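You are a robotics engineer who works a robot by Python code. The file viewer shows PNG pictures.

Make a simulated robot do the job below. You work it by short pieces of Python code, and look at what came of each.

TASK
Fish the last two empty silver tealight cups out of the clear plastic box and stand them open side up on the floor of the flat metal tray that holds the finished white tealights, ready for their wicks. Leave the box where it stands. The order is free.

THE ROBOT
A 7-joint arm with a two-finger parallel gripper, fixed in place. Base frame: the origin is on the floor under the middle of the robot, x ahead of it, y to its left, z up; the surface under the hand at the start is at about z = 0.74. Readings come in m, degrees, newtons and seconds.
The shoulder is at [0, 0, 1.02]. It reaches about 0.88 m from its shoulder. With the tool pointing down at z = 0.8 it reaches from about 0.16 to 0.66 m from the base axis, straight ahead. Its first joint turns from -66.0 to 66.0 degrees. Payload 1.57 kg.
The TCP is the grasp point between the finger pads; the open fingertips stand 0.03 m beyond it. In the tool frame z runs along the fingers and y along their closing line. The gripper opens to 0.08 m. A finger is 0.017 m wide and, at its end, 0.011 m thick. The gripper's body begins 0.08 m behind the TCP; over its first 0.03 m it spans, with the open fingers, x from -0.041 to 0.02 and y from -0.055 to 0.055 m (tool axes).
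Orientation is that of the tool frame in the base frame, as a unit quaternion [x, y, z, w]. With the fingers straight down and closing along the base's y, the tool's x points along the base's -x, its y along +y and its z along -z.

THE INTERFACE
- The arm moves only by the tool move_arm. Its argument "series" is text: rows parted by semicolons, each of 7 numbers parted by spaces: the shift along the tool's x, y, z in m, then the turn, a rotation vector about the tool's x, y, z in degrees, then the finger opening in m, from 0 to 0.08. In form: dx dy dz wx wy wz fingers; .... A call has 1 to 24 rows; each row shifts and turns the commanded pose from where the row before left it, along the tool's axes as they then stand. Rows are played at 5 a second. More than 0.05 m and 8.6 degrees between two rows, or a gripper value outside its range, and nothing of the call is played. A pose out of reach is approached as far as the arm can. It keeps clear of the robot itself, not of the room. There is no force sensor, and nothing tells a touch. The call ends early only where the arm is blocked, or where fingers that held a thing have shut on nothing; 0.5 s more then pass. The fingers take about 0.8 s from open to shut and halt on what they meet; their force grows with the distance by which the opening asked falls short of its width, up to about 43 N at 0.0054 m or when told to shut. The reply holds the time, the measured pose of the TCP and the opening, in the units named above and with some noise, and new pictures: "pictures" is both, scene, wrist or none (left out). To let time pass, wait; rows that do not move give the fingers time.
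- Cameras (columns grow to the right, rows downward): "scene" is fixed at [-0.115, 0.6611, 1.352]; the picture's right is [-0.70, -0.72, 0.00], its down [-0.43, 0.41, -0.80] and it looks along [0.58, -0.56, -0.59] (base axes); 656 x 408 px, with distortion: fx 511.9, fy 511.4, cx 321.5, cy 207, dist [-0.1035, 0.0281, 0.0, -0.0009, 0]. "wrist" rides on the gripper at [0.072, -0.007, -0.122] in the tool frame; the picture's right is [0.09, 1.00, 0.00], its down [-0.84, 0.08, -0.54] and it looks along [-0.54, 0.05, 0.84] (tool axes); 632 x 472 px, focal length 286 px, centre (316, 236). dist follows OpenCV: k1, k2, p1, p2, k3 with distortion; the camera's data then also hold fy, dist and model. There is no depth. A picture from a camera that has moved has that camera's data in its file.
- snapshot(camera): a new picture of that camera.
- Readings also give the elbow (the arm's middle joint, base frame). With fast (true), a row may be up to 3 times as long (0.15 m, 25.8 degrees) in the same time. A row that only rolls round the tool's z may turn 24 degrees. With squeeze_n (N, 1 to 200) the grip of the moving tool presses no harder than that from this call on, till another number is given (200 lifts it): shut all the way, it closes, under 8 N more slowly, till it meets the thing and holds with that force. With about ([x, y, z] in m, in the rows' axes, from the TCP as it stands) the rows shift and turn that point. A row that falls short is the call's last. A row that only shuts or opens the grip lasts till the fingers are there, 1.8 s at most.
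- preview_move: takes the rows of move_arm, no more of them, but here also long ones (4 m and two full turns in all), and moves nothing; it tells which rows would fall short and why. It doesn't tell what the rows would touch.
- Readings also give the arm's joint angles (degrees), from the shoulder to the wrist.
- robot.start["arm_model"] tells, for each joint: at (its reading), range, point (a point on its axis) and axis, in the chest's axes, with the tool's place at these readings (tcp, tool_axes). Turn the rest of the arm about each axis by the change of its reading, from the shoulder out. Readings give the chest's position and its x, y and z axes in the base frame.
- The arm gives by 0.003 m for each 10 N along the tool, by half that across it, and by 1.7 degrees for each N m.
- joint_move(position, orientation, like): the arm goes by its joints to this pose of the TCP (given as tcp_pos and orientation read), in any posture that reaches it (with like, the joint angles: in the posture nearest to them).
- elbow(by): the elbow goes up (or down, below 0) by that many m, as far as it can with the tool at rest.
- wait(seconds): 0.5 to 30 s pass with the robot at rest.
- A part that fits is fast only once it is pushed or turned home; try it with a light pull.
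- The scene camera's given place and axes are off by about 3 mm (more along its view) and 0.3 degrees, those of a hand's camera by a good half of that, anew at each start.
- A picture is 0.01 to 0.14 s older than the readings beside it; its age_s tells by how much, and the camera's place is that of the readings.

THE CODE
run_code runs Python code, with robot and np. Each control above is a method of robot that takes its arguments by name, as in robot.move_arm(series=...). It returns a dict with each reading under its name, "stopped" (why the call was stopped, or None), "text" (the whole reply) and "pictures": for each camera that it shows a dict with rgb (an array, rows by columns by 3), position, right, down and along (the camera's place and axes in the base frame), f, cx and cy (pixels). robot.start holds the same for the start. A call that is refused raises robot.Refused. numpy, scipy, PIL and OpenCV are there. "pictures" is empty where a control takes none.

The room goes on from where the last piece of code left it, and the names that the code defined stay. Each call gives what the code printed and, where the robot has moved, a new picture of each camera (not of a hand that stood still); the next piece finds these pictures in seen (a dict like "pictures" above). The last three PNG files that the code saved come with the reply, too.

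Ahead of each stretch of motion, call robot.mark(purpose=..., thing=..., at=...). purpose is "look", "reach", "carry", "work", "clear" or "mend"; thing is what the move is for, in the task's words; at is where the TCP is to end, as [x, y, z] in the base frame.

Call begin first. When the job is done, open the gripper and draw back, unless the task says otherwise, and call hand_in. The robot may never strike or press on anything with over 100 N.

Request:
begin()

```text
The code runs in /workdir/runs/start0.
time: 0.0
tcp_pos: [0.4077, 0.0566, 1.0383]
orientation: [0.001, 1.0, 0.0, -0.001]
finger_gap: 0.0802
joint angles: [-7.8, 11.6, 12.2, 91.8, 0.0, 64.4, 7.8]
elbow: [0.1362, 0.0188, 1.3566]
chest position: [0.001, 0.0002, 1.0194]
chest axes: [[1.0, 0.0, 0.0], [0.0, 1.0, 0.0], [0.0, 0.0, 1.0]]
at 0 s; pictures: scene, wrist
```

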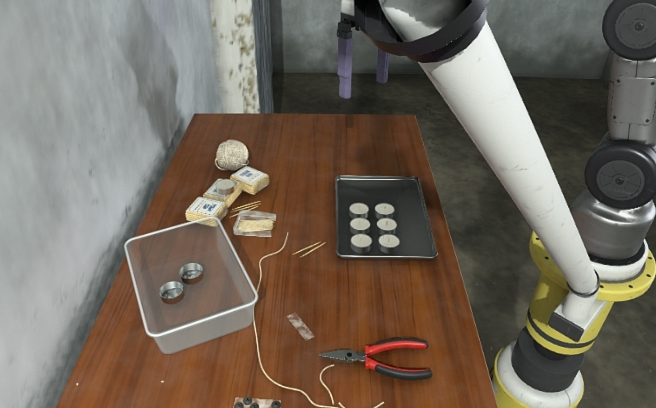

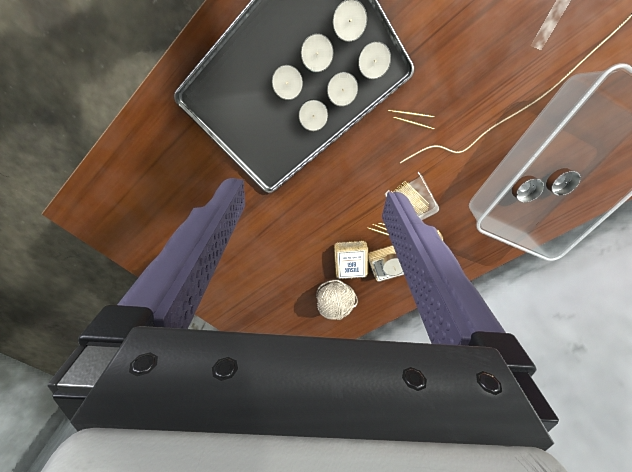

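```python
import cv2, json
from PIL import Image
S=robot.start
for k,v in S.items():
    if k not in('pictures',): print(k, v)
for c,p in S['pictures'].items():
    print(c,{k:(v if k!='rgb' else v.shape) for k,v in p.items()})
def crop(p,box,s,name):
    im=Image.fromarray(p['rgb']).crop(box)
    im=im.resize((im.width*s,im.height*s),Image.BICUBIC); im.save(name)
crop(S['pictures']['scene'],(110,200,280,370),6,'a.png')
crop(S['pictures']['scene'],(320,160,450,270),8,'b.png')
crop(S['pictures']['wrist'],(452,50,632,280),5,'c.png')
```

```text
stopped None
text time: 0.0
tcp_pos: [0.4077, 0.0566, 1.0383]
orientation: [0.001, 1.0, 0.0, -0.001]
finger_gap: 0.0802
joint angles: [-7.8, 11.6, 12.2, 91.8, 0.0, 64.4, 7.8]
elbow: [0.1362, 0.0188, 1.3566]
chest position: [0.001, 0.0002, 1.0194]
chest axes: [[1.0, 0.0, 0.0], [0.0, 1.0, 0.0], [0.0, 0.0, 1.0]]
time 0.0
tcp_pos [0.4077, 0.0566, 1.0383]
orientation [0.001, 1.0, 0.0, -0.001]
finger_gap 0.0802
joint angles [-7.8, 11.6, 12.2, 91.8, 0.0, 64.4, 7.8]
elbow [0.1362, 0.0188, 1.3566]
chest position [0.001, 0.0002, 1.0194]
chest axes [[1.0, 0.0, 0.0], [0.0, 1.0, 0.0], [0.0, 0.0, 1.0]]
arm_model {'at': [-7.81, 11.57, 12.21, 91.8, 0.0, 64.41, 7.81], 'range': [[-64.0, 64.0], [-84.0, 118.0], [-26.0, 95.0], [2.0, 147.0], [-164.0, 164.0], [-115.0, 115.0], [-172.0, 172.0]], 'point': [[0.0, 0.0, -0.118], [0.0, 0.0, 0.0], [0.0367, 0.005, 0.181], [0.1366, 0.0187, 0.3386], [0.2319, 0.0318, 0.3243], [0.4083, 0.056, 0.239], [0.4083, 0.056, 0.173]], 'axis': [[0.0, 0.0, -1.0], [-0.1359, 0.9907, 0.0], [-0.1359, 0.9907, 0.0], [-0.1359, 0.9907, 0.0], [0.8936, 0.1225, -0.4319], [-0.1359, 0.9907, -0.0001], [0.0001, 0.0, -1.0]], 'slides': [False, False, False, False, False, False, False], 'tcp': [0.4083, 0.056, 0.018], 'tool_axes': [[-1.0, -0.0001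, -0.0001], [-0.0001, 1.0, 0.0], [0.0001, 0.0, -1.0]]}
scene {'position': array([-0.115 ,  0.6611,  1.352 ]), 'right': array([-0.696 , -0.7181,  0.    ]), 'down': array([-0.4264,  0.4133, -0.8046]), 'along': array([ 0.5778, -0.56  , -0.5938]), 'f': 511.9, 'cx': 321.5, 'cy': 207.0, 'fy': 511.4, 'dist': array([-0.1035,  0.0281,  0.    , -0.0009,  0.    ]), 'model': 'radial', 'age_s': 0.08, 'rgb': (408, 656, 3)}
wrist {'position': array([0.3373, 0.0497, 1.1602]), 'right': array([-9.360e-02,  9.956e-01,  7.000e-04]), 'down': array([0.8364, 0.0783, 0.5426]), 'along': array([ 0.5402,  0.0514, -0.84  ]), 'f': 286.5, 'cx': 316.0, 'cy': 236.0, 'age_s': 0.035, 'rgb': (472, 632, 3)}
at 0 s; pictures: a.png, b.png, c.png
```

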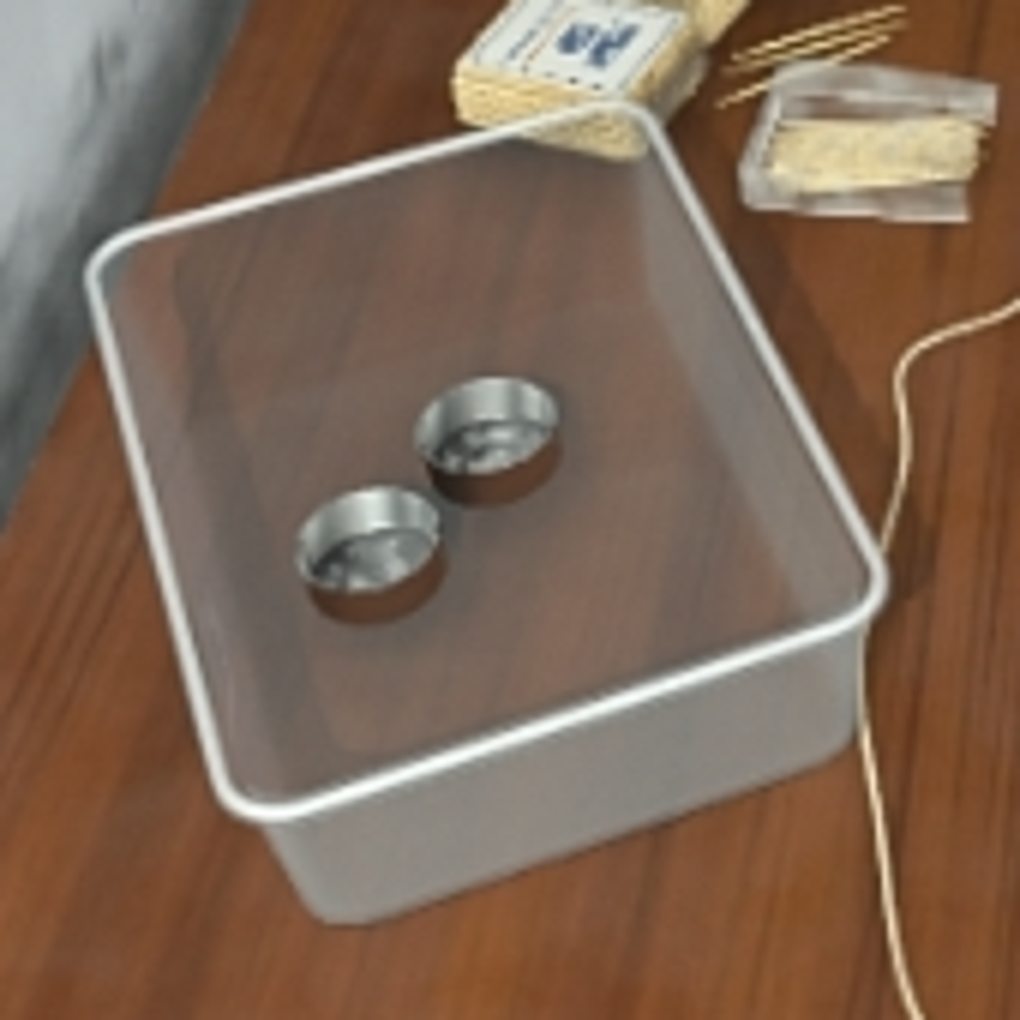

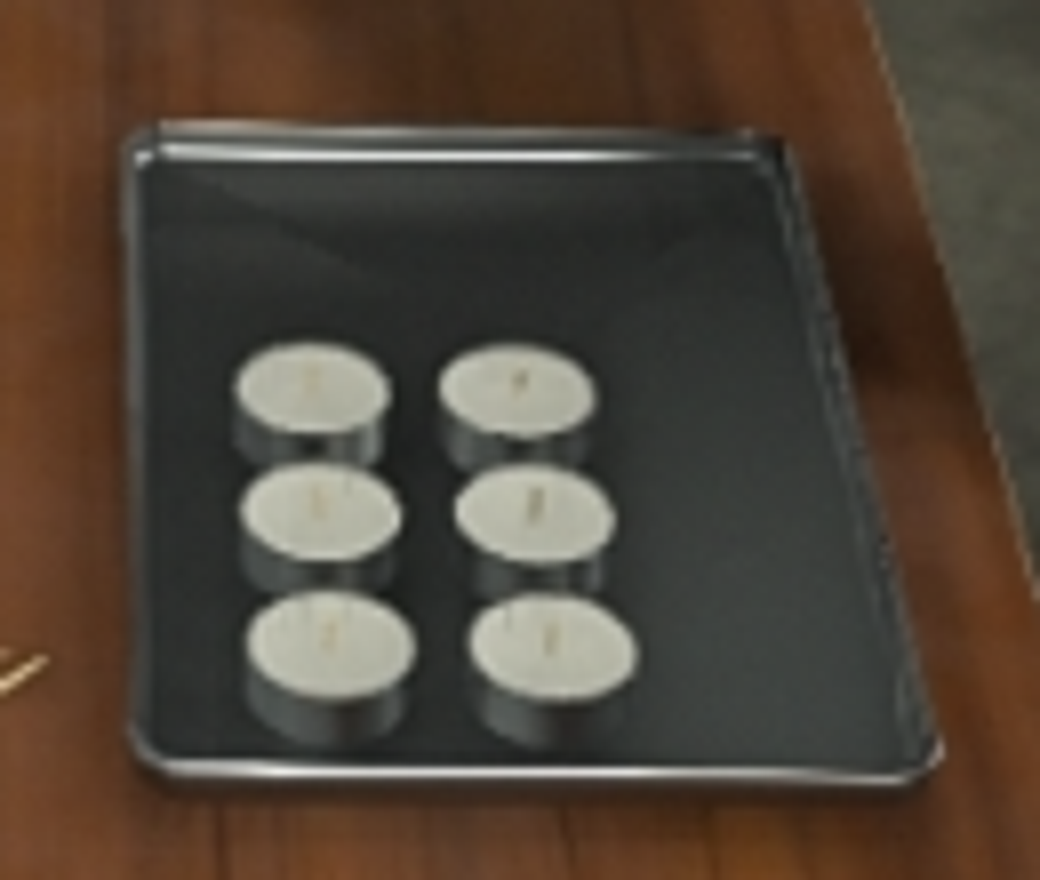

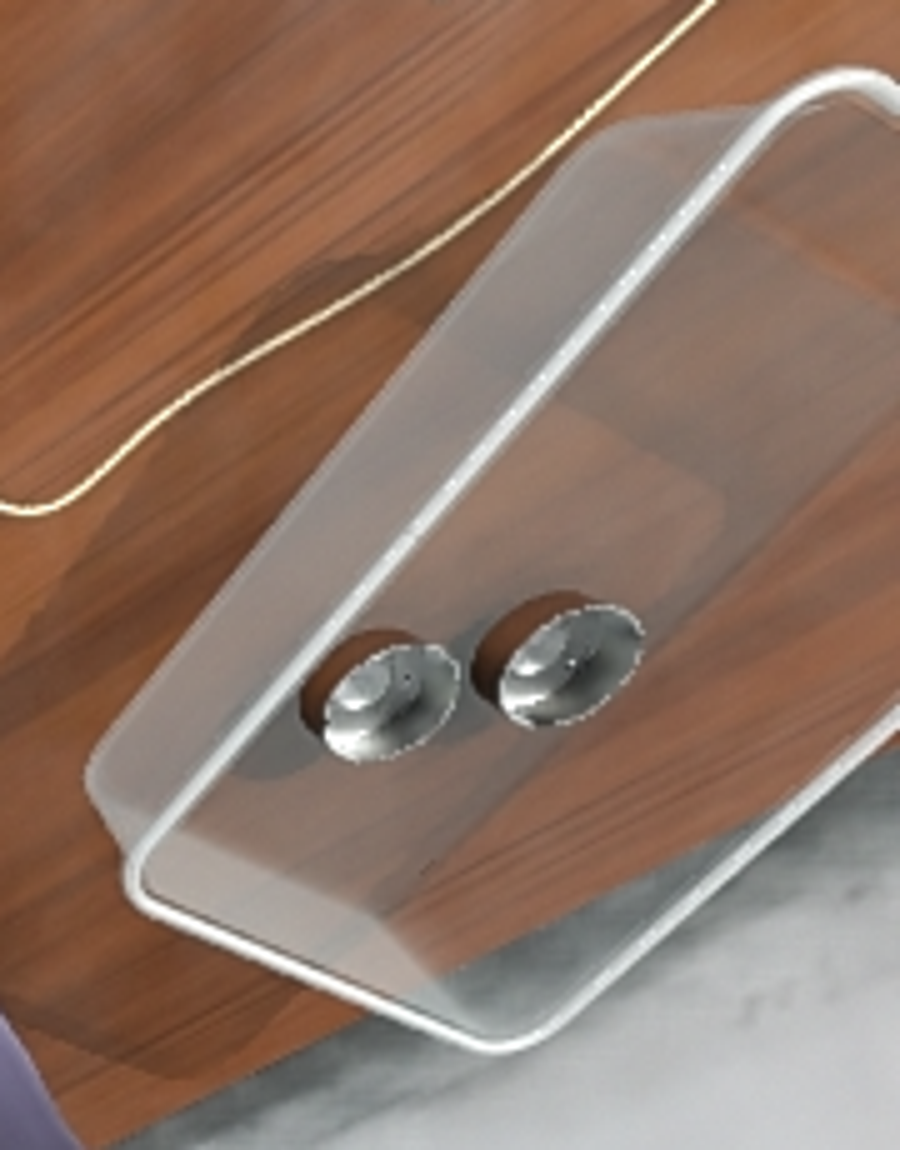

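```python
from scipy.spatial.transform import Rotation as R
np.set_printoptions(precision=4,suppress=True)
def ray(p,u,v):
    fy=p.get('fy',p['f'])
    K=np.array([[p['f'],0,p['cx']],[0,fy,p['cy']],[0,0,1.]])
    d=np.array(p.get('dist',np.zeros(5)),float)
    x,y=cv2.undistortPoints(np.array([[[u,v]]],float),K,d)[0,0]
    r=x*p['right']+y*p['down']+p['along']
    return np.array(p['position']),r/np.linalg.norm(r)
def onz(p,u,v,z):
    o,r=ray(p,u,v); return o+r*(z-o[2])/r[2]
def proj(p,X):
    X=np.atleast_2d(X)-p['position']
    c=np.stack([X@p['right'],X@p['down'],X@p['along']],1)
    fy=p.get('fy',p['f'])
    K=np.array([[p['f'],0,p['cx']],[0,fy,p['cy']],[0,0,1.]])
    d=np.array(p.get('dist',np.zeros(5)),float)
    return cv2.projectPoints(c,np.zeros(3),np.zeros(3),K,d)[0][:,0]
def tri(*obs):
    A=np.zeros((3,3));b=np.zeros(3);rs=[]
    for p,u,v in obs:
        o,r=ray(p,u,v);M=np.eye(3)-np.outer(r,r);A+=M;b+=M@o;rs.append((o,M))
    X=np.linalg.solve(A,b)
    return X,[round(float(np.linalg.norm(M@(X-o))),4) for o,M in rs]
sc=S['pictures']['scene'];wr=S['pictures']['wrist']
def A(x,y): return (sc,110+x/6-.5,200+y/6-.5)
def B(x,y): return (sc,320+x/8-.5,160+y/8-.5)
def C(x,y): return (wr,452+x/5-.5,50+y/5-.5)
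print('cup1',tri(A(487,425),C(392,703)))
print('cup2',tri(A(369,539),C(572,666)))
print('rim far right',tri(A(630,106),C(135,895)))
print('rim far left',tri(A(100,255),C(505,1047)))
print('rim near right',tri(A(875,600),C(845,77)))
for a,b in [((313,389),(313,115)),((517,390),(286.5,81.5)),((321,512),(342,89)),((535,514),(317,51)),((331,644),(374.5,60)),((553,647),(350,20))]:
    print('tl',tri(B(*a),(wr,*b)))
print('tray corner',tri(B(135,135),(wr,269,192)),tri(B(780,140),(wr,175,97)),tri(B(140,765),(wr,413,70)))
print('table corner',tri((sc,415,115),(wr,42,213)))
print('string end',tri((sc,288,232.5),(wr,401,162)))
crop(wr,(160,0,430,210),4,'c.png')
```

```text
cup1 (array([0.4823, 0.3862, 0.7622]), [0.0005, 0.0005])
cup2 (array([0.4662, 0.4336, 0.7621]), [0.0007, 0.0007])
rim far right (array([0.5277, 0.3023, 0.8067]), [0.0021, 0.0021])
rim far left (array([0.5766, 0.4465, 0.8016]), [0.0006, 0.0006])
rim near right (array([0.3197, 0.3726, 0.807 ]), [0.0003, 0.0003])
tl (array([0.4081, 0.0529, 0.7596]), [0.0005, 0.0005])
tl (array([0.373 , 0.0172, 0.7596]), [0.0009, 0.0009])
tl (array([0.3746, 0.0865, 0.7589]), [0.0006, 0.0006])
tl (array([0.338 , 0.0518, 0.7599]), [0.001, 0.001])
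tl (array([0.3403, 0.1206, 0.7593]), [0.0006, 0.0006])
tl (array([0.3051, 0.0855, 0.7591]), [0.0004, 0.0004])
tray corner (array([ 0.5262, -0.0051,  0.7519]), [0.0001, 0.0001]) (array([ 0.4034, -0.1266,  0.753 ]), [0.0006, 0.0006]) (array([0.3473, 0.1726, 0.7504]), [0.0019, 0.0019])
table corner (array([ 0.6009, -0.3782,  0.7442]), [0.0015, 0.0015])
string end (array([0.4632, 0.1885, 0.7434]), [0.0002, 0.0002])
at 0 s; pictures: c.png
```

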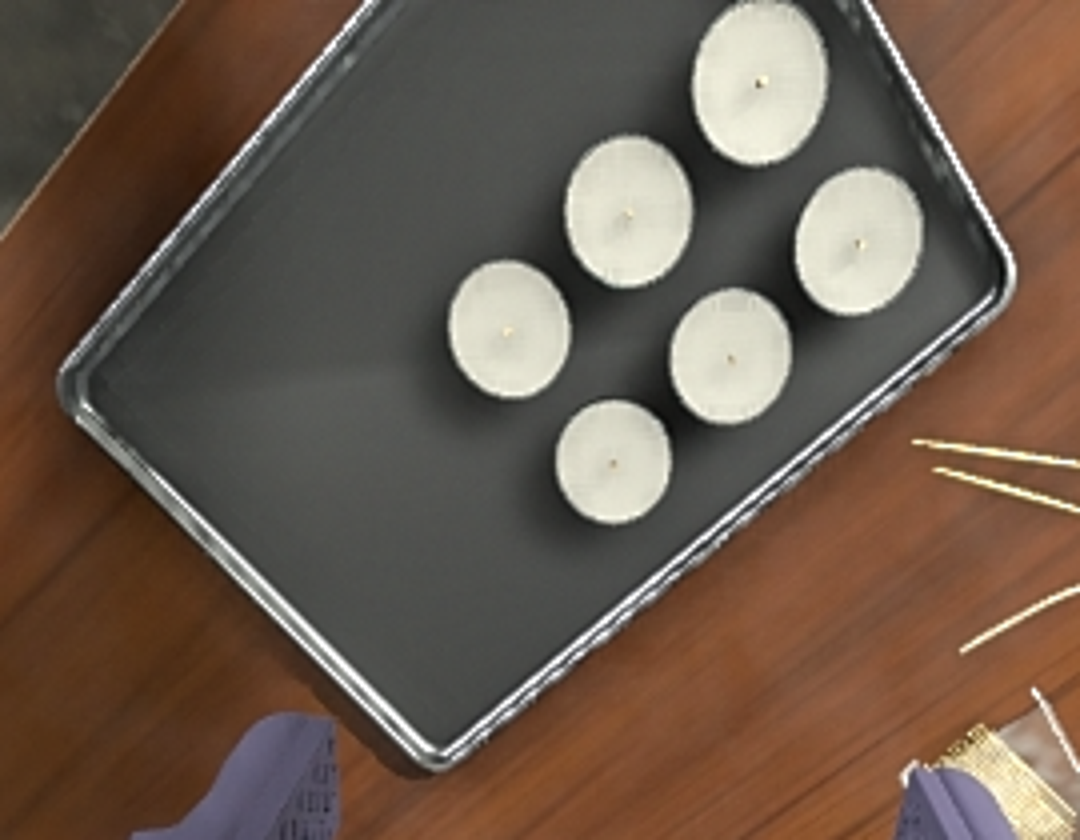

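```python
for z in (0.803,0.807):
  print(z)
  for n,pts in dict(far=[(150,226),(580,110)],right=[(660,140),(870,550)],near=[(840,622),(300,808)],left=[(222,785),(97,300)]).items():
    P=[onz(*A(*q),z) for q in pts]; d=P[1]-P[0]; d/=np.linalg.norm(d)
    nn=np.array([-d[1],d[0],0])
    print(n,P,np.degrees(np.arctan2(d[1],d[0])),[round(float((c-P[0])@nn),4) for c in (np.array([0.4823,0.3862,z]),np.array([0.4662,0.4336,z]))])
def circ(c,r,z,n=60):
    t=np.linspace(0,2*np.pi,n); return np.c_[c[0]+r*np.cos(t),c[1]+r*np.sin(t),np.full(n,z)]
def overlay(p,box,s,curves,name):
    im=np.array(Image.fromarray(p['rgb']).crop(box).resize(((box[2]-box[0])*s,(box[3]-box[1])*s),Image.BICUBIC))
    for X,col in curves:
        q=(proj(p,X)-box[:2]+.5)*s
        for a in q: cv2.circle(im,(int(a[0]),int(a[1])),1,col,-1)
    Image.fromarray(im).save(name)
c1=np.array([0.4823,0.3862]);c2=np.array([0.4662,0.4336])
cur=[(circ(c,.019,.762),(255,0,0)) for c in (c1,c2)]+[(circ(c,.019,.745),(0,255,0)) for c in (c1,c2)]
overlay(sc,(150,250,215,312),14,cur,'a.png')
overlay(wr,(505,160,590,212),12,cur,'b.png')
```

```text
0.803
far [array([0.5777, 0.4306, 0.803 ]), array([0.5376, 0.3118, 0.803 ])] -108.63182601089007 [-0.0762, -0.1066]
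right [array([0.5094, 0.3031, 0.803 ]), array([0.3373, 0.361 , 0.803 ])] 161.40021555717607 [-0.0702, -0.1099]
near [array([0.3233, 0.3812, 0.803 ]), array([0.3628, 0.5063, 0.803 ])] 72.48820426480867 [-0.1501, -0.1205]
left [array([0.3812, 0.5161, 0.803 ]), array([0.5587, 0.4567, 0.803 ])] -18.512552740951215 [-0.0911, -0.0513]
0.807
far [array([0.5726, 0.4323, 0.807 ]), array([0.5329, 0.3144, 0.807 ])] -108.63182601089008 [-0.0709, -0.1013]
right [array([0.5048, 0.3057, 0.807 ]), array([0.334 , 0.3632, 0.807 ])] 161.40021555717607 [-0.0691, -0.1089]
near [array([0.3201, 0.3832, 0.807 ]), array([0.3593, 0.5074, 0.807 ])] 72.48820426480866 [-0.1537, -0.1241]
left [array([0.3776, 0.5172, 0.807 ]), array([0.5538, 0.4582, 0.807 ])] -18.512552740951225 [-0.091, -0.0511]
at 0 s; pictures: a.png, b.png
```

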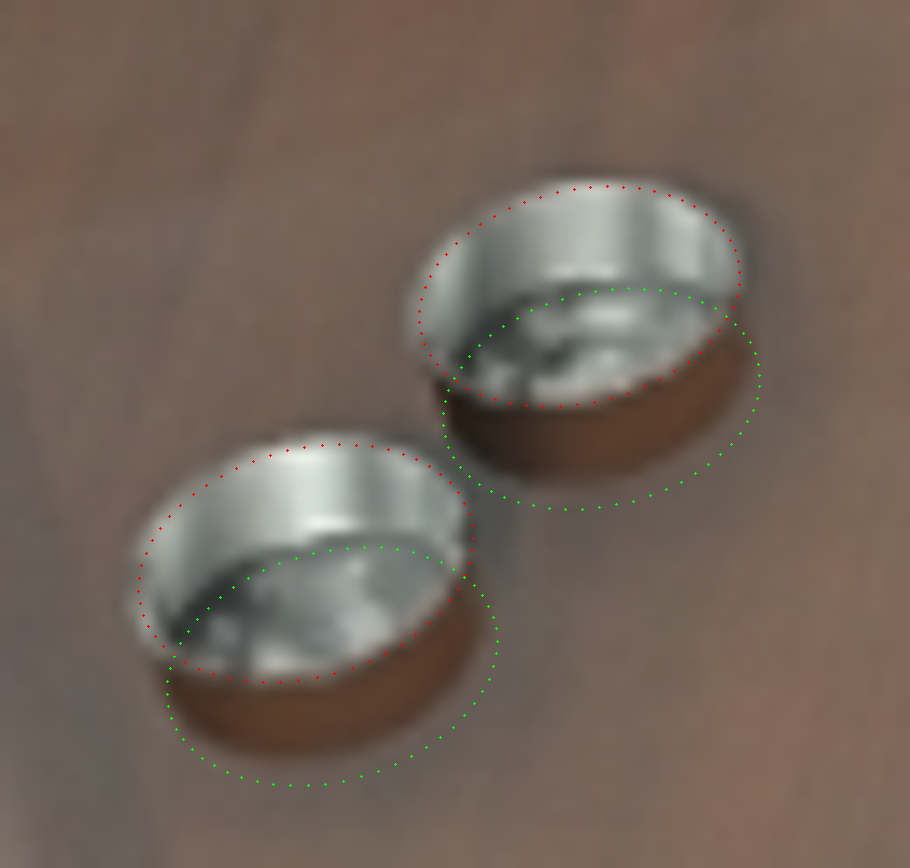

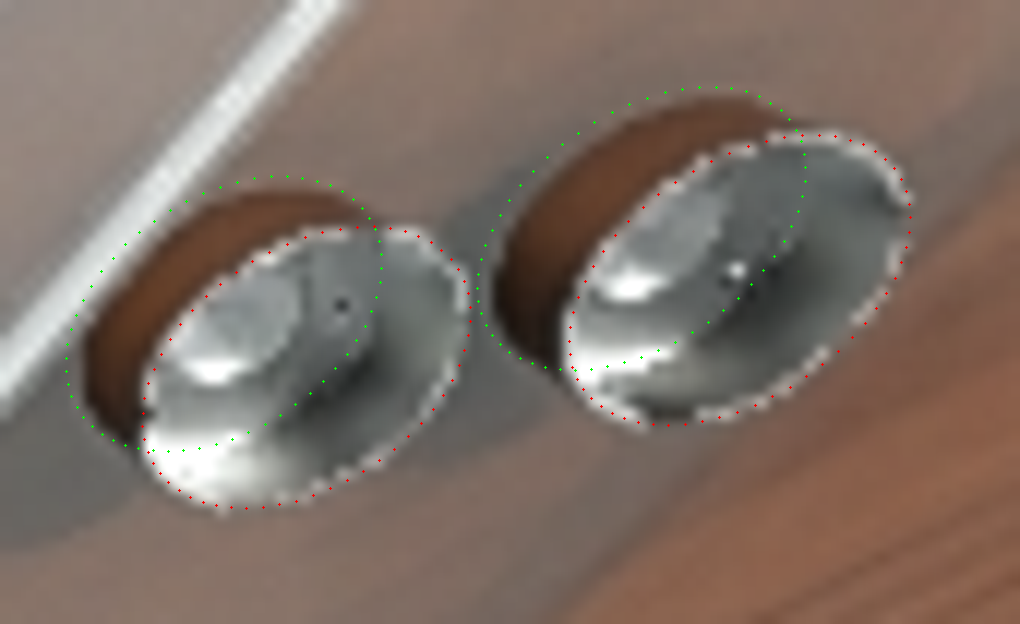

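```python
def Rth(th):
    t=np.radians(th); y=np.array([np.cos(t),np.sin(t),0]); z=np.array([0,0,-1.]); return R.from_matrix(np.c_[np.cross(y,z),y,z])
cmd=dict(p=np.array([0.4083,0.056,1.038]),th=90.,g=0.08)
def bez(P,n=400):
    P=np.array(P,float); t=np.linspace(0,1,n)[:,None,None]; Q=np.repeat(P[None],n,0)
    while Q.shape[1]>1: Q=Q[:,:-1]*(1-t)+Q[:,1:]*t
    return Q[:,0]
def sample(curve,n):
    s=np.r_[0,np.cumsum(np.linalg.norm(np.diff(curve,axis=0),axis=1))]
    t=np.arange(1,n+1)/n; e=(1-np.cos(np.pi*t))/2
    return np.stack([np.interp(e*s[-1],s,curve[:,k]) for k in range(3)],1),e
def rows(pts,ths,gs,c=None):
    c=c or cmd; p=c['p'].copy(); th=c['th']; out=[]
    for q,t,g in zip(pts,ths,gs):
        Ra=Rth(th); d=Ra.inv().apply(q-p); w=np.degrees((Ra.inv()*Rth(t)).as_rotvec())
        out.append(' '.join('%.5f'%x for x in [*d,*w,g])); p=q; th=t
    return '; '.join(out)
def go(pts,ths,gs,**kw):
    r=robot.move_arm(series=rows(pts,ths,gs),**kw)
    cmd.update(p=np.array(pts[-1],float),th=float(ths[-1]),g=float(gs[-1]))
    print(r['text'],'\nstopped',r['stopped'],'cmd',cmd); return r
print('table far edge',[onz(sc,*q,0.742)@np.array([.707,.707,0]) for q in [(193,115),(58,405)]])
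H1=np.array([0.4823,0.3862,0.825])
cv=bez([cmd['p'],[0.45,0.24,1.0],[H1[0],H1[1],0.97],H1])
pts,e=sample(cv,16); ths=90+(10-90)*np.clip(e/0.95,0,1); gs=0.08+(0.056-0.08)*np.clip(e/0.6,0,1)
print(np.c_[pts,ths,gs]); print(np.abs(np.diff(ths)).max(), np.linalg.norm(np.diff(pts,axis=0),axis=1).max())
print(robot.preview_move(series=rows(pts,ths,gs))['text'])
W=np.array([H1,[0.4823,0.3862,0.776],[0.4823,0.3862,0.88],[0.446,-0.004,0.86],[0.446,-0.004,0.774],[0.446,-0.004,0.87],[0.4662,0.4336,0.88],[0.4662,0.4336,0.776],[0.4662,0.4336,0.88],[0.40,-0.05,0.86],[0.40,-0.05,0.774]])
print(robot.preview_move(series=rows(W,[10]*len(W),[0.056]*len(W)))['text'])
```

```text
table far edge [np.float64(0.7505883114878427), np.float64(0.7477632056376706)]
[[ 0.4092  0.06    1.0372 89.191   0.0796]
 [ 0.4119  0.0719  1.0347 86.7949  0.0785]
 [ 0.4163  0.0912  1.0307 82.904   0.0766]
 [ 0.4221  0.1172  1.0252 77.6677  0.0741]
 [ 0.4293  0.1488  1.0181 71.2872  0.0711]
 [ 0.4373  0.1846  1.0092 64.0077  0.0677]
 [ 0.446   0.2232  0.9982 56.1091  0.0639]
 [ 0.4548  0.2625  0.9842 47.8947  0.06  ]
 [ 0.4632  0.3002  0.9662 39.6804  0.0561]
 [ 0.4706  0.3334  0.9435 31.7818  0.056 ]
 [ 0.4763  0.3589  0.9163 24.5023  0.056 ]
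 [ 0.4798  0.3749  0.8876 18.1218  0.056 ]
 [ 0.4815  0.3827  0.8616 12.8855  0.056 ]
 [ 0.4822  0.3855  0.8416 10.      0.056 ]
 [ 0.4823  0.3862  0.8292 10.      0.056 ]
 [ 0.4823  0.3862  0.825  10.      0.056 ]]
8.214329348047507 0.04264365337680482
every row is in reach
every row is in reach
at 0 s; pictures: scene, wrist
```

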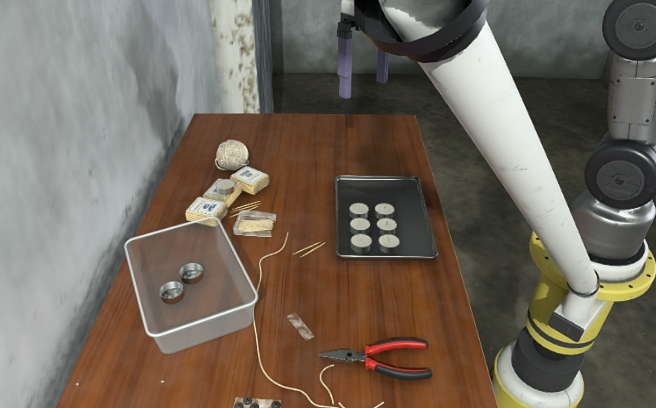

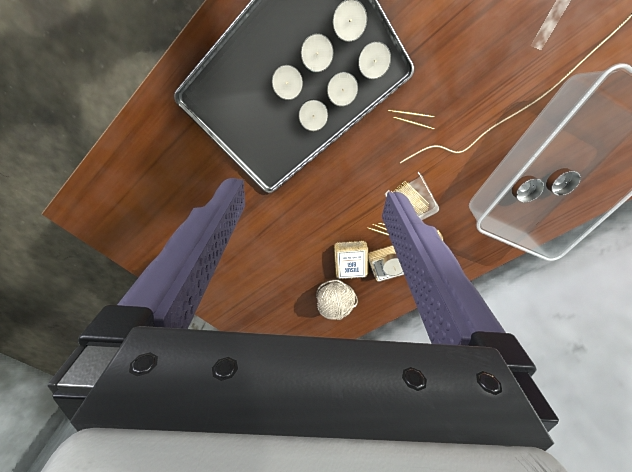

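```python
TH=15.
ths=90+(TH-90)*np.clip(e/0.95,0,1)
robot.mark(purpose='reach',thing='first empty silver tealight cup in the clear plastic box',at=[0.4823,0.3862,0.779])
r1=go(pts,ths,gs,pictures='both')
```

```text
time: 3.7
tcp_pos: [0.4812, 0.3865, 0.8249]
orientation: [0.609, 0.793, 0.001, 0.001]
finger_gap: 0.0562
joint angles: [-38.8, 60.7, 8.3, 47.5, -0.2, 63.4, 113.9]
elbow: [0.2661, 0.2155, 1.1496]
joints allow a turn about the tool's z of: [50.0, -280.0]
chest position: [0.001, 0.0002, 1.0194]
chest axes: [[1.0, 0.0, 0.0], [0.0, 1.0, 0.0], [0.0, 0.0, 1.0]] 
stopped None cmd {'p': array([0.4823, 0.3862, 0.825 ]), 'th': 15.0, 'g': 0.056}
at 4 s; pictures: scene, wrist
```

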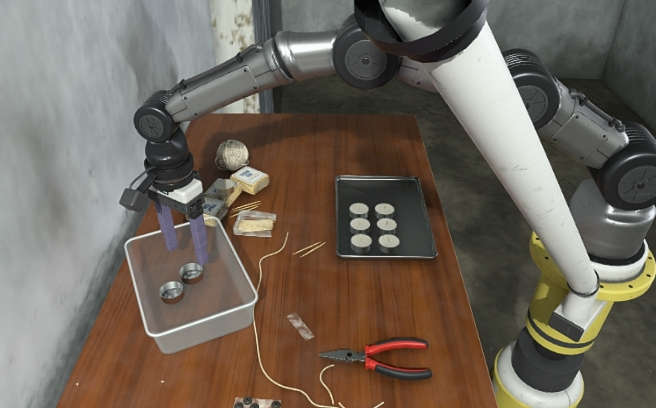

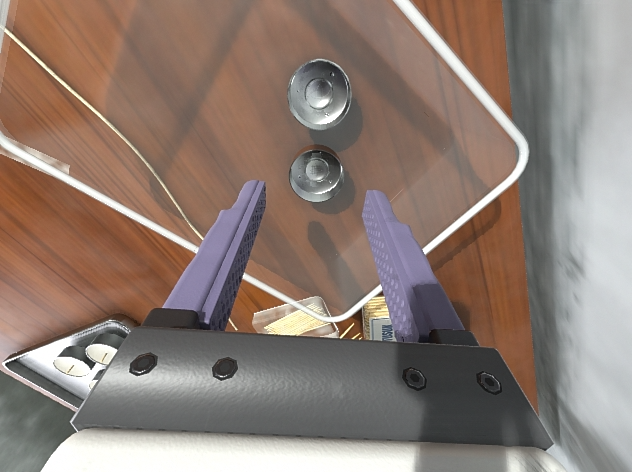

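```python
w1=seen['wrist'];s1=seen['scene']
print(w1['position'],r1['pictures']['wrist']['position'])
def tips(p,th,g):
    Rm=Rth(th); L=[]
    for s in(-1,1):
        for x in np.linspace(-.0085,.0085,9): L.append([x,s*g/2,.03]);L.append([x,s*(g/2+.011),.03])
    return p+Rm.apply(np.array(L))
cur=[(circ(c,.019,.762),(255,0,0)) for c in (c1,c2)]+[(circ(c,.018,.746),(0,255,0)) for c in (c1,c2)]+[(tips(np.array(r1['tcp_pos']),TH,.056),(255,255,0))]
overlay(w1,(230,45,400,225),6,cur,'a.png')
overlay(s1,(145,215,225,312),10,cur,'b.png')
crop(w1,(275,50,365,210),8,'c.png')
```

```text
[0.456  0.4547 0.9477] [0.456  0.4547 0.9477]
at 4 s; pictures: a.png, b.png, c.png
```

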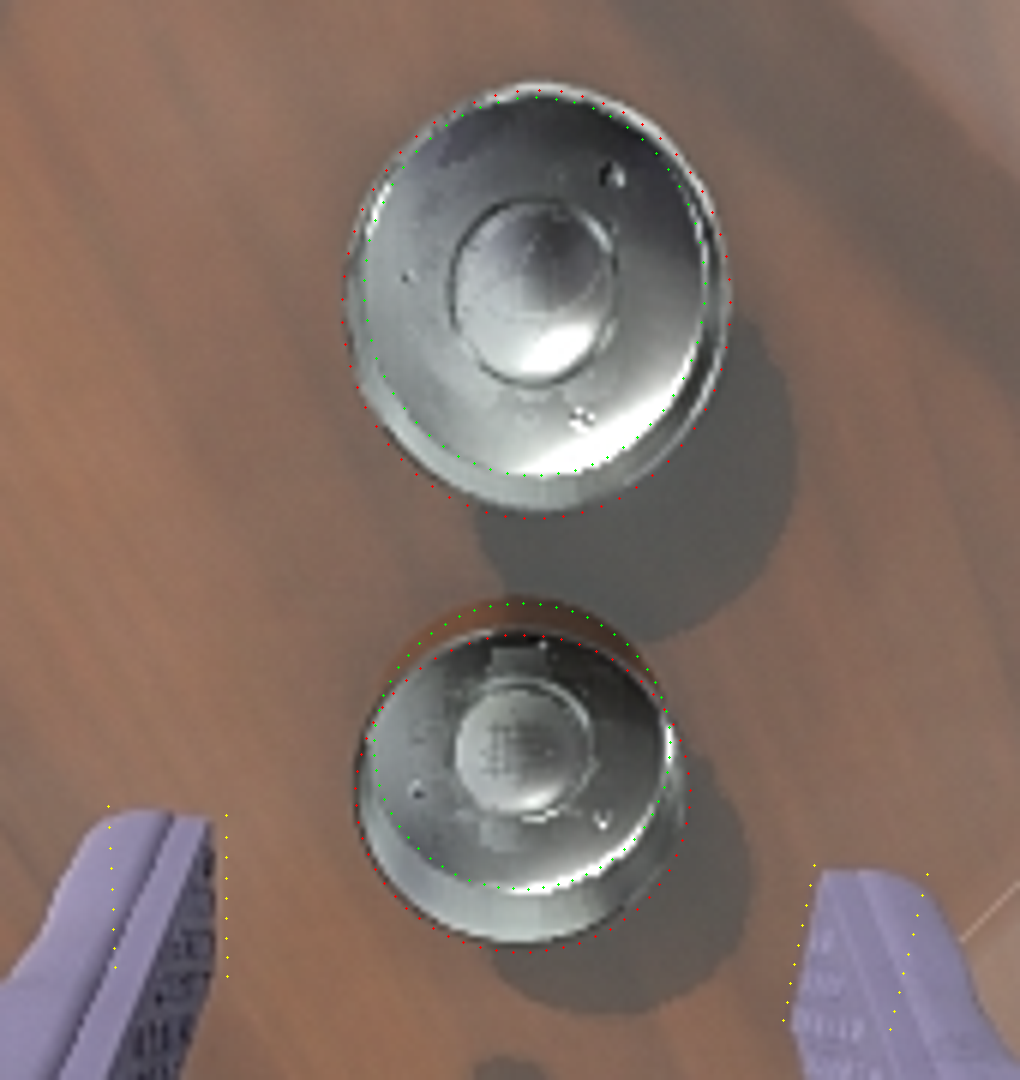

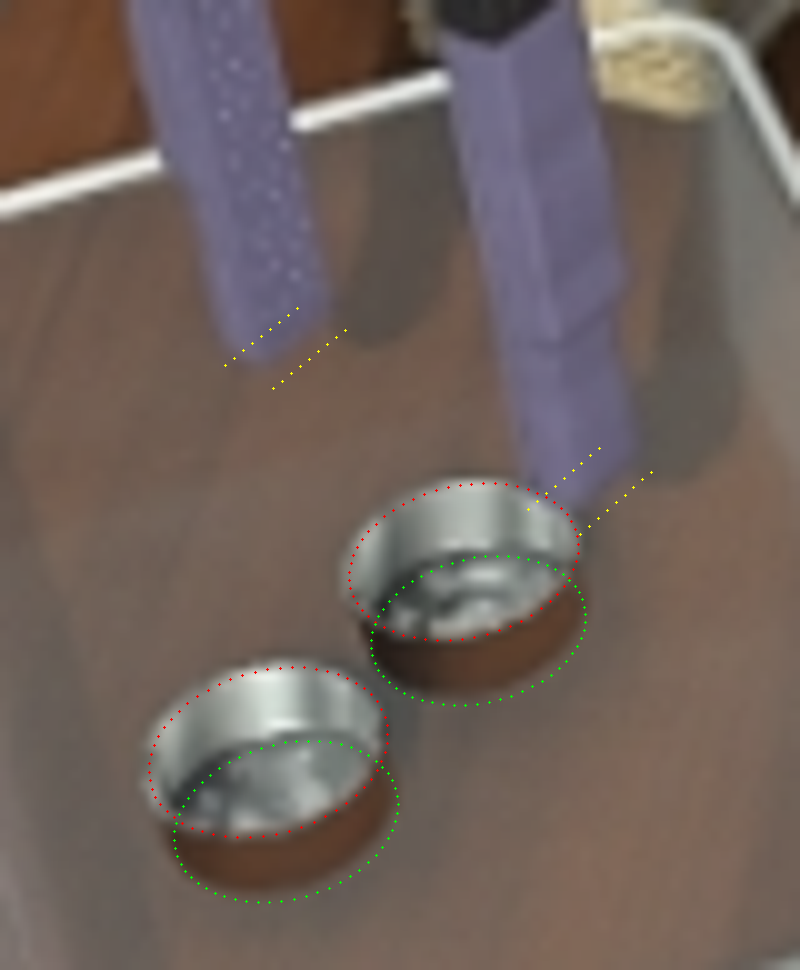

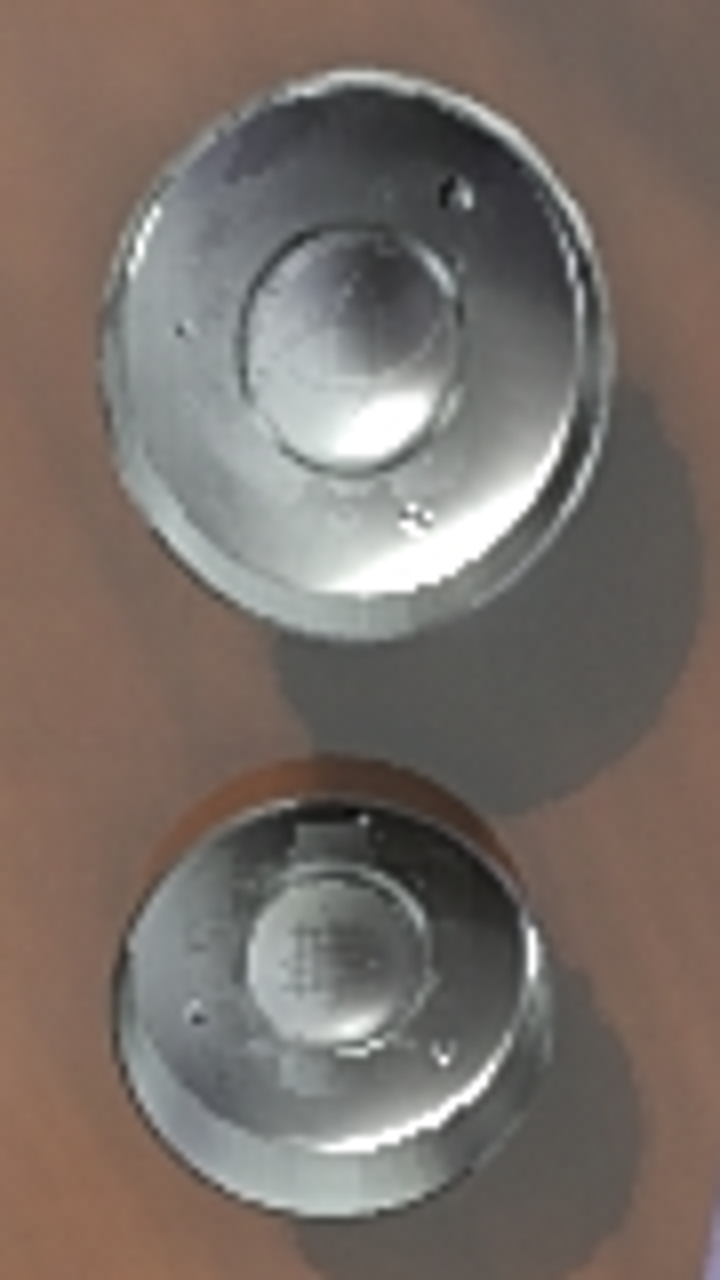

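```python
def D(x,y): return (w1,275+x/8-.5,50+y/8-.5)
print(tri(C(392,703),D(333,1008)),tri(A(487,425),D(333,1008)))
print(tri(C(572,666),D(357,365)),tri(A(369,539),D(357,365)))
from scipy.optimize import least_squares
def fit(obs,x0):
    def f(x):
        return [np.linalg.norm(onz(*o,x[2])[:2]-x[:2])-x[3] for o in obs]
    r=least_squares(f,x0); return r.x,np.abs(r.fun).max()
def E(x,y): return (wr,505+x/12-.5,160+y/12-.5)
o1=[D(*q) for q in [(335,797),(117,1005),(325,1215),(548,1030),(480,855),(190,850),(175,1155),(490,1160)]]+[E(*q) for q in [(145,400),(230,508),(380,465),(463,300),(400,232),(300,238),(215,290)]]
o2=[D(*q) for q in [(360,75),(103,365),(360,637),(611,360),(530,150),(180,155),(175,560),(535,560)]]+[E(*q) for q in [(565,345),(660,425),(820,358),(907,210),(820,135),(720,157),(620,235)]]
print(fit(o1,[*c1,.762,.019]),fit(o2,[*c2,.762,.019]))
```

```text
(array([0.4819, 0.3872, 0.7604]), [0.0005, 0.0005]) (array([0.4809, 0.3879, 0.764 ]), [0.0007, 0.0007])
(array([0.466 , 0.4346, 0.7604]), [0.0001, 0.0001]) (array([0.4657, 0.4347, 0.7636]), [0.0003, 0.0003])
(array([0.4822, 0.3867, 0.7615, 0.0188]), np.float64(0.0009397283419753169)) (array([0.4663, 0.4341, 0.7611, 0.0188]), np.float64(0.0005797040639888458))
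at 4 s; pictures: none, as the robot has not moved
```

```python
G1=np.array([0.4824,0.3868,0.7788])
pts,e=sample(bez([cmd['p'],G1]),5)
pts=np.r_[pts,[G1,G1]]; gs=[0.056]*6+[0.0]
robot.mark(purpose='reach',thing='first empty silver tealight cup in the clear plastic box',at=G1.tolist())
r2=go(pts,[TH]*7,gs,squeeze_n=3,pictures='both')
crop(r2['pictures']['wrist'],(230,60,400,260),5,'a.png')
crop(r2['pictures']['scene'],(145,225,225,312),10,'b.png')
```

```text
time: 6.7
tcp_pos: [0.4814, 0.3866, 0.7776]
orientation: [0.609, 0.793, 0.001, 0.001]
finger_gap: 0.0374
joint angles: [-38.8, 64.3, 9.8, 46.5, -0.2, 59.1, 113.9]
elbow: [0.2762, 0.2197, 1.1214]
joints allow a turn about the tool's z of: [50.0, -280.0]
chest position: [0.001, 0.0002, 1.0194]
chest axes: [[1.0, 0.0, 0.0], [0.0, 1.0, 0.0], [0.0, 0.0, 1.0]] 
stopped None cmd {'p': array([0.4824, 0.3868, 0.7788]), 'th': 15.0, 'g': 0.0}
at 7 s; pictures: scene, wrist, a.png, b.png
```

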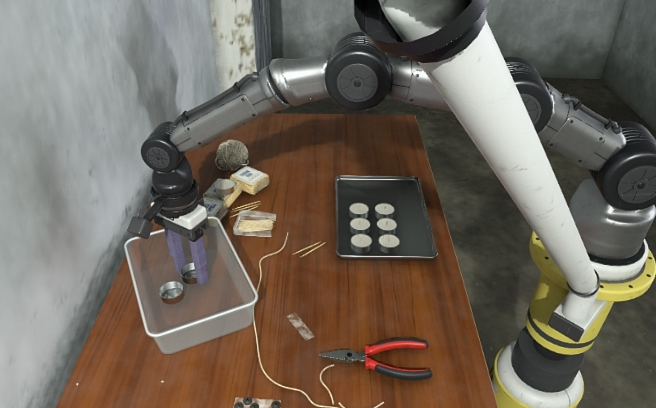

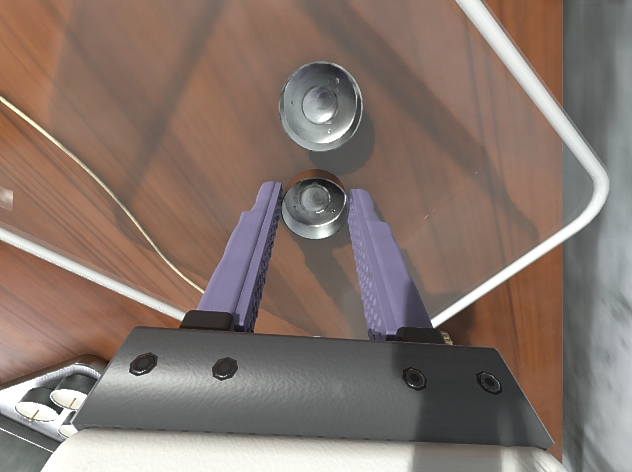

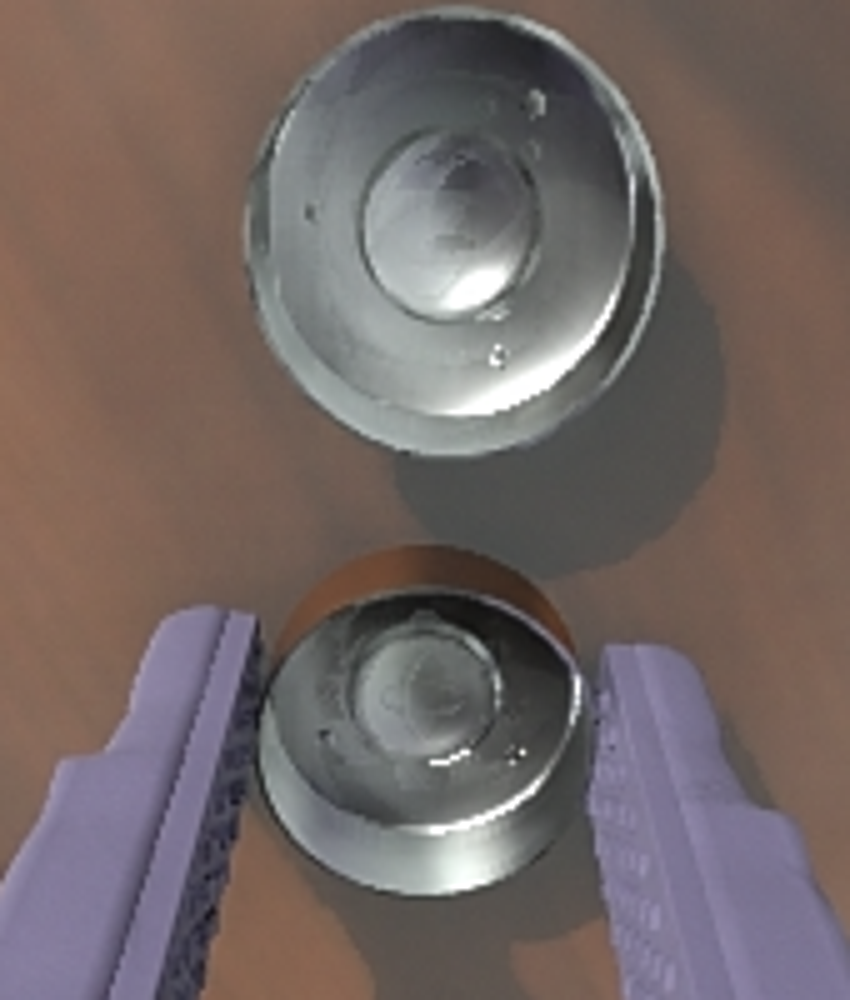

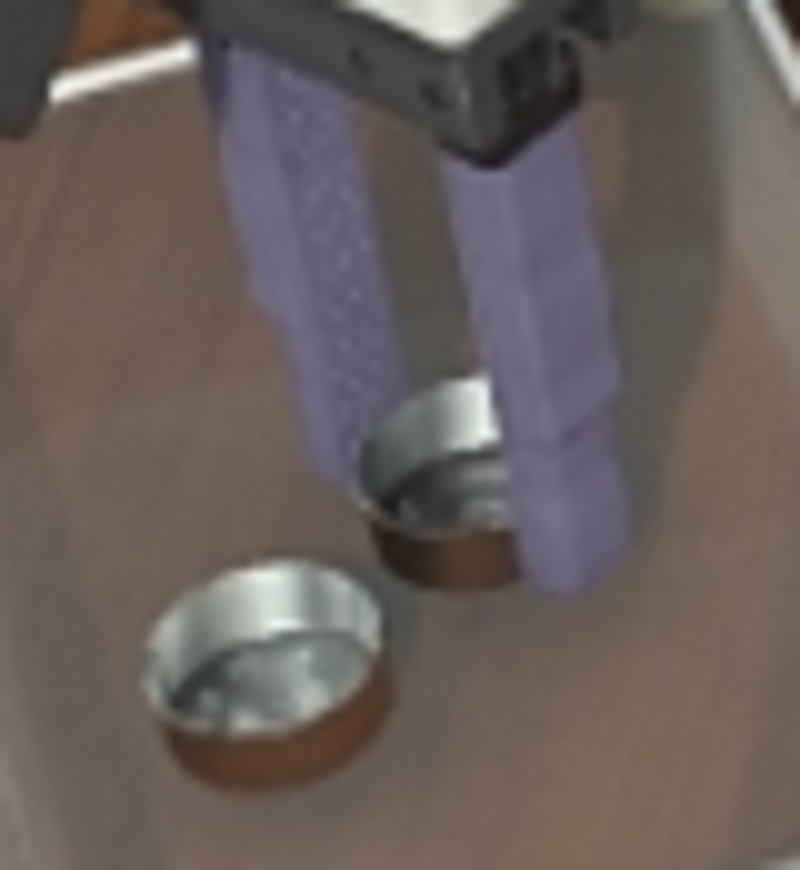

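```python
T1=np.array([0.4081,0.0529]);uu=np.array([.7071,-.7071]);vv=np.array([-.7071,-.7071])
P1=T1+.06*uu+.078*vv; P2=T1+.06*uu+.012*vv
def arc(a,b,za,zb): return bez([a,[a[0],a[1],za-.03],[a[0],a[1],za],[b[0],b[1],zb],b])
def rimclear(pts,start):
    Q=np.r_[[start],pts]; t=np.linspace(0,len(Q)-1,500); Q=np.stack([np.interp(t,np.arange(len(Q)),Q[:,k]) for k in range(3)],1)
    d=(Q[:,:2]-[0.5048,0.3057])@np.array([np.cos(np.radians(71.4)),np.sin(np.radians(71.4))])
    return Q[np.abs(d)<.04,2].min()-.034-.809
Hh=np.array([*P1,0.795])
pts,e=sample(arc(cmd['p'],Hh,0.95,0.91),20)
cl=rimclear(pts,cmd['p']); st=np.linalg.norm(np.diff(pts,axis=0),axis=1).max()
print(P1,P2,cl,st,pts[:,2].max())
assert cl>0.02 and st<0.05
robot.mark(purpose='carry',thing='first empty silver tealight cup to the flat metal tray',at=[*P1.tolist(),0.777])
r3=go(pts,[TH]*len(pts),[0.0]*len(pts),pictures='both')
```

```text
[ 0.3954 -0.0447] [0.442 0.002] 0.045167827156350926 0.04475948370346986 0.9119231872905151
time: 10.9
tcp_pos: [0.3963, -0.0459, 0.7939]
orientation: [0.609, 0.793, 0.0, 0.0]
finger_gap: 0.0379
joint angles: [6.4, 23.5, 34.1, 96.3, -0.3, 26.0, 68.8]
elbow: [0.2442, -0.0271, 1.2595]
joints allow a turn about the tool's z of: [100.0, -240.0]
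chest position: [0.001, 0.0002, 1.0194]
chest axes: [[1.0, 0.0, 0.0], [0.0, 1.0, 0.0], [0.0, 0.0, 1.0]] 
stopped None cmd {'p': array([ 0.3954, -0.0447,  0.795 ]), 'th': 15.0, 'g': 0.0}
at 11 s; pictures: scene, wrist
```

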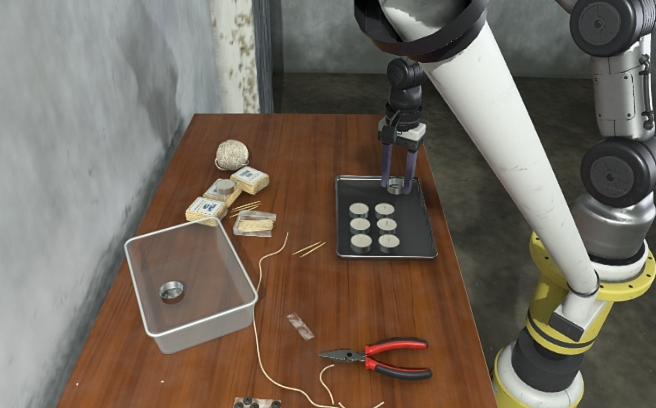

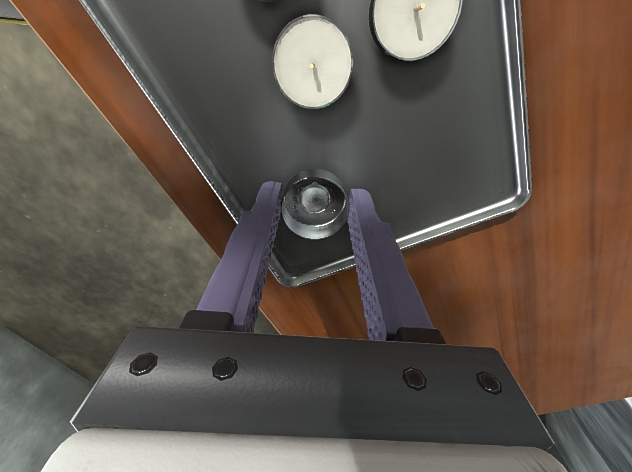

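```python
w3=seen['wrist'];s3=seen['scene']
T2=np.array([0.373,0.0172])
cur=[(circ(c,.0188,.7595),(255,0,0)) for c in (T1,T2)]+[(circ(c,.0188,.7445),(0,255,0)) for c in (T1,T2,P1,P2)]
overlay(w3,(260,0,480,120),5,cur,'a.png')
overlay(s3,(340,165,430,255),11,cur,'b.png')
overlay(wr,(260,55,340,140),11,cur,'c.png')
def blob(p,u,v):
    g=cv2.cvtColor(p['rgb'],cv2.COLOR_RGB2GRAY); g=cv2.resize(g,None,fx=4,fy=4,interpolation=cv2.INTER_CUBIC)
    n,l=cv2.connectedComponents((g>150).astype(np.uint8)); m=(l==l[int(v*4),int(u*4)]).astype(np.uint8)
    c=max(cv2.findContours(m,cv2.RETR_EXTERNAL,cv2.CHAIN_APPROX_NONE)[0],key=len)[:,0]
    c=c[np.linspace(0,len(c)-1,40).astype(int)]
    return [(p,(x+.5)/4-.5,(y+.5)/4-.5) for x,y in c]
print(fit(blob(w3,295,55)+blob(wr,280,78),[*T2,.76,.019]))
print(fit(blob(w3,295,55)+blob(sc,380,208),[*T2,.76,.019]))
print(fit(blob(wr,280,78)+blob(sc,380,208),[*T2,.76,.019]))
print(proj(w1,[[*T2,.7595],[.338,.0518,.7595],[.3051,.0855,.7595],[.3403,.1206,.7595]]))
print(tri((w1,72,366),(wr,350,20)),tri((w1,104,353),(wr,374.5,60)))
```

```text
(array([0.3718, 0.0171, 0.7648, 0.0178]), np.float64(0.0018098980508478718))
(array([0.3719, 0.0173, 0.7598, 0.0175]), np.float64(0.0022528164232893284))
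(array([0.3735, 0.0174, 0.759 , 0.0177]), np.float64(0.0019331103746517524))
[[135.8314 407.3564]
 [105.4275 388.1733]
 [ 72.5186 366.8802]
 [105.8734 355.2829]]
(array([0.3043, 0.0854, 0.7586]), [0.0003, 0.0003]) (array([0.3387, 0.1209, 0.7578]), [0.0012, 0.0012])
at 11 s; pictures: a.png, b.png, c.png
```

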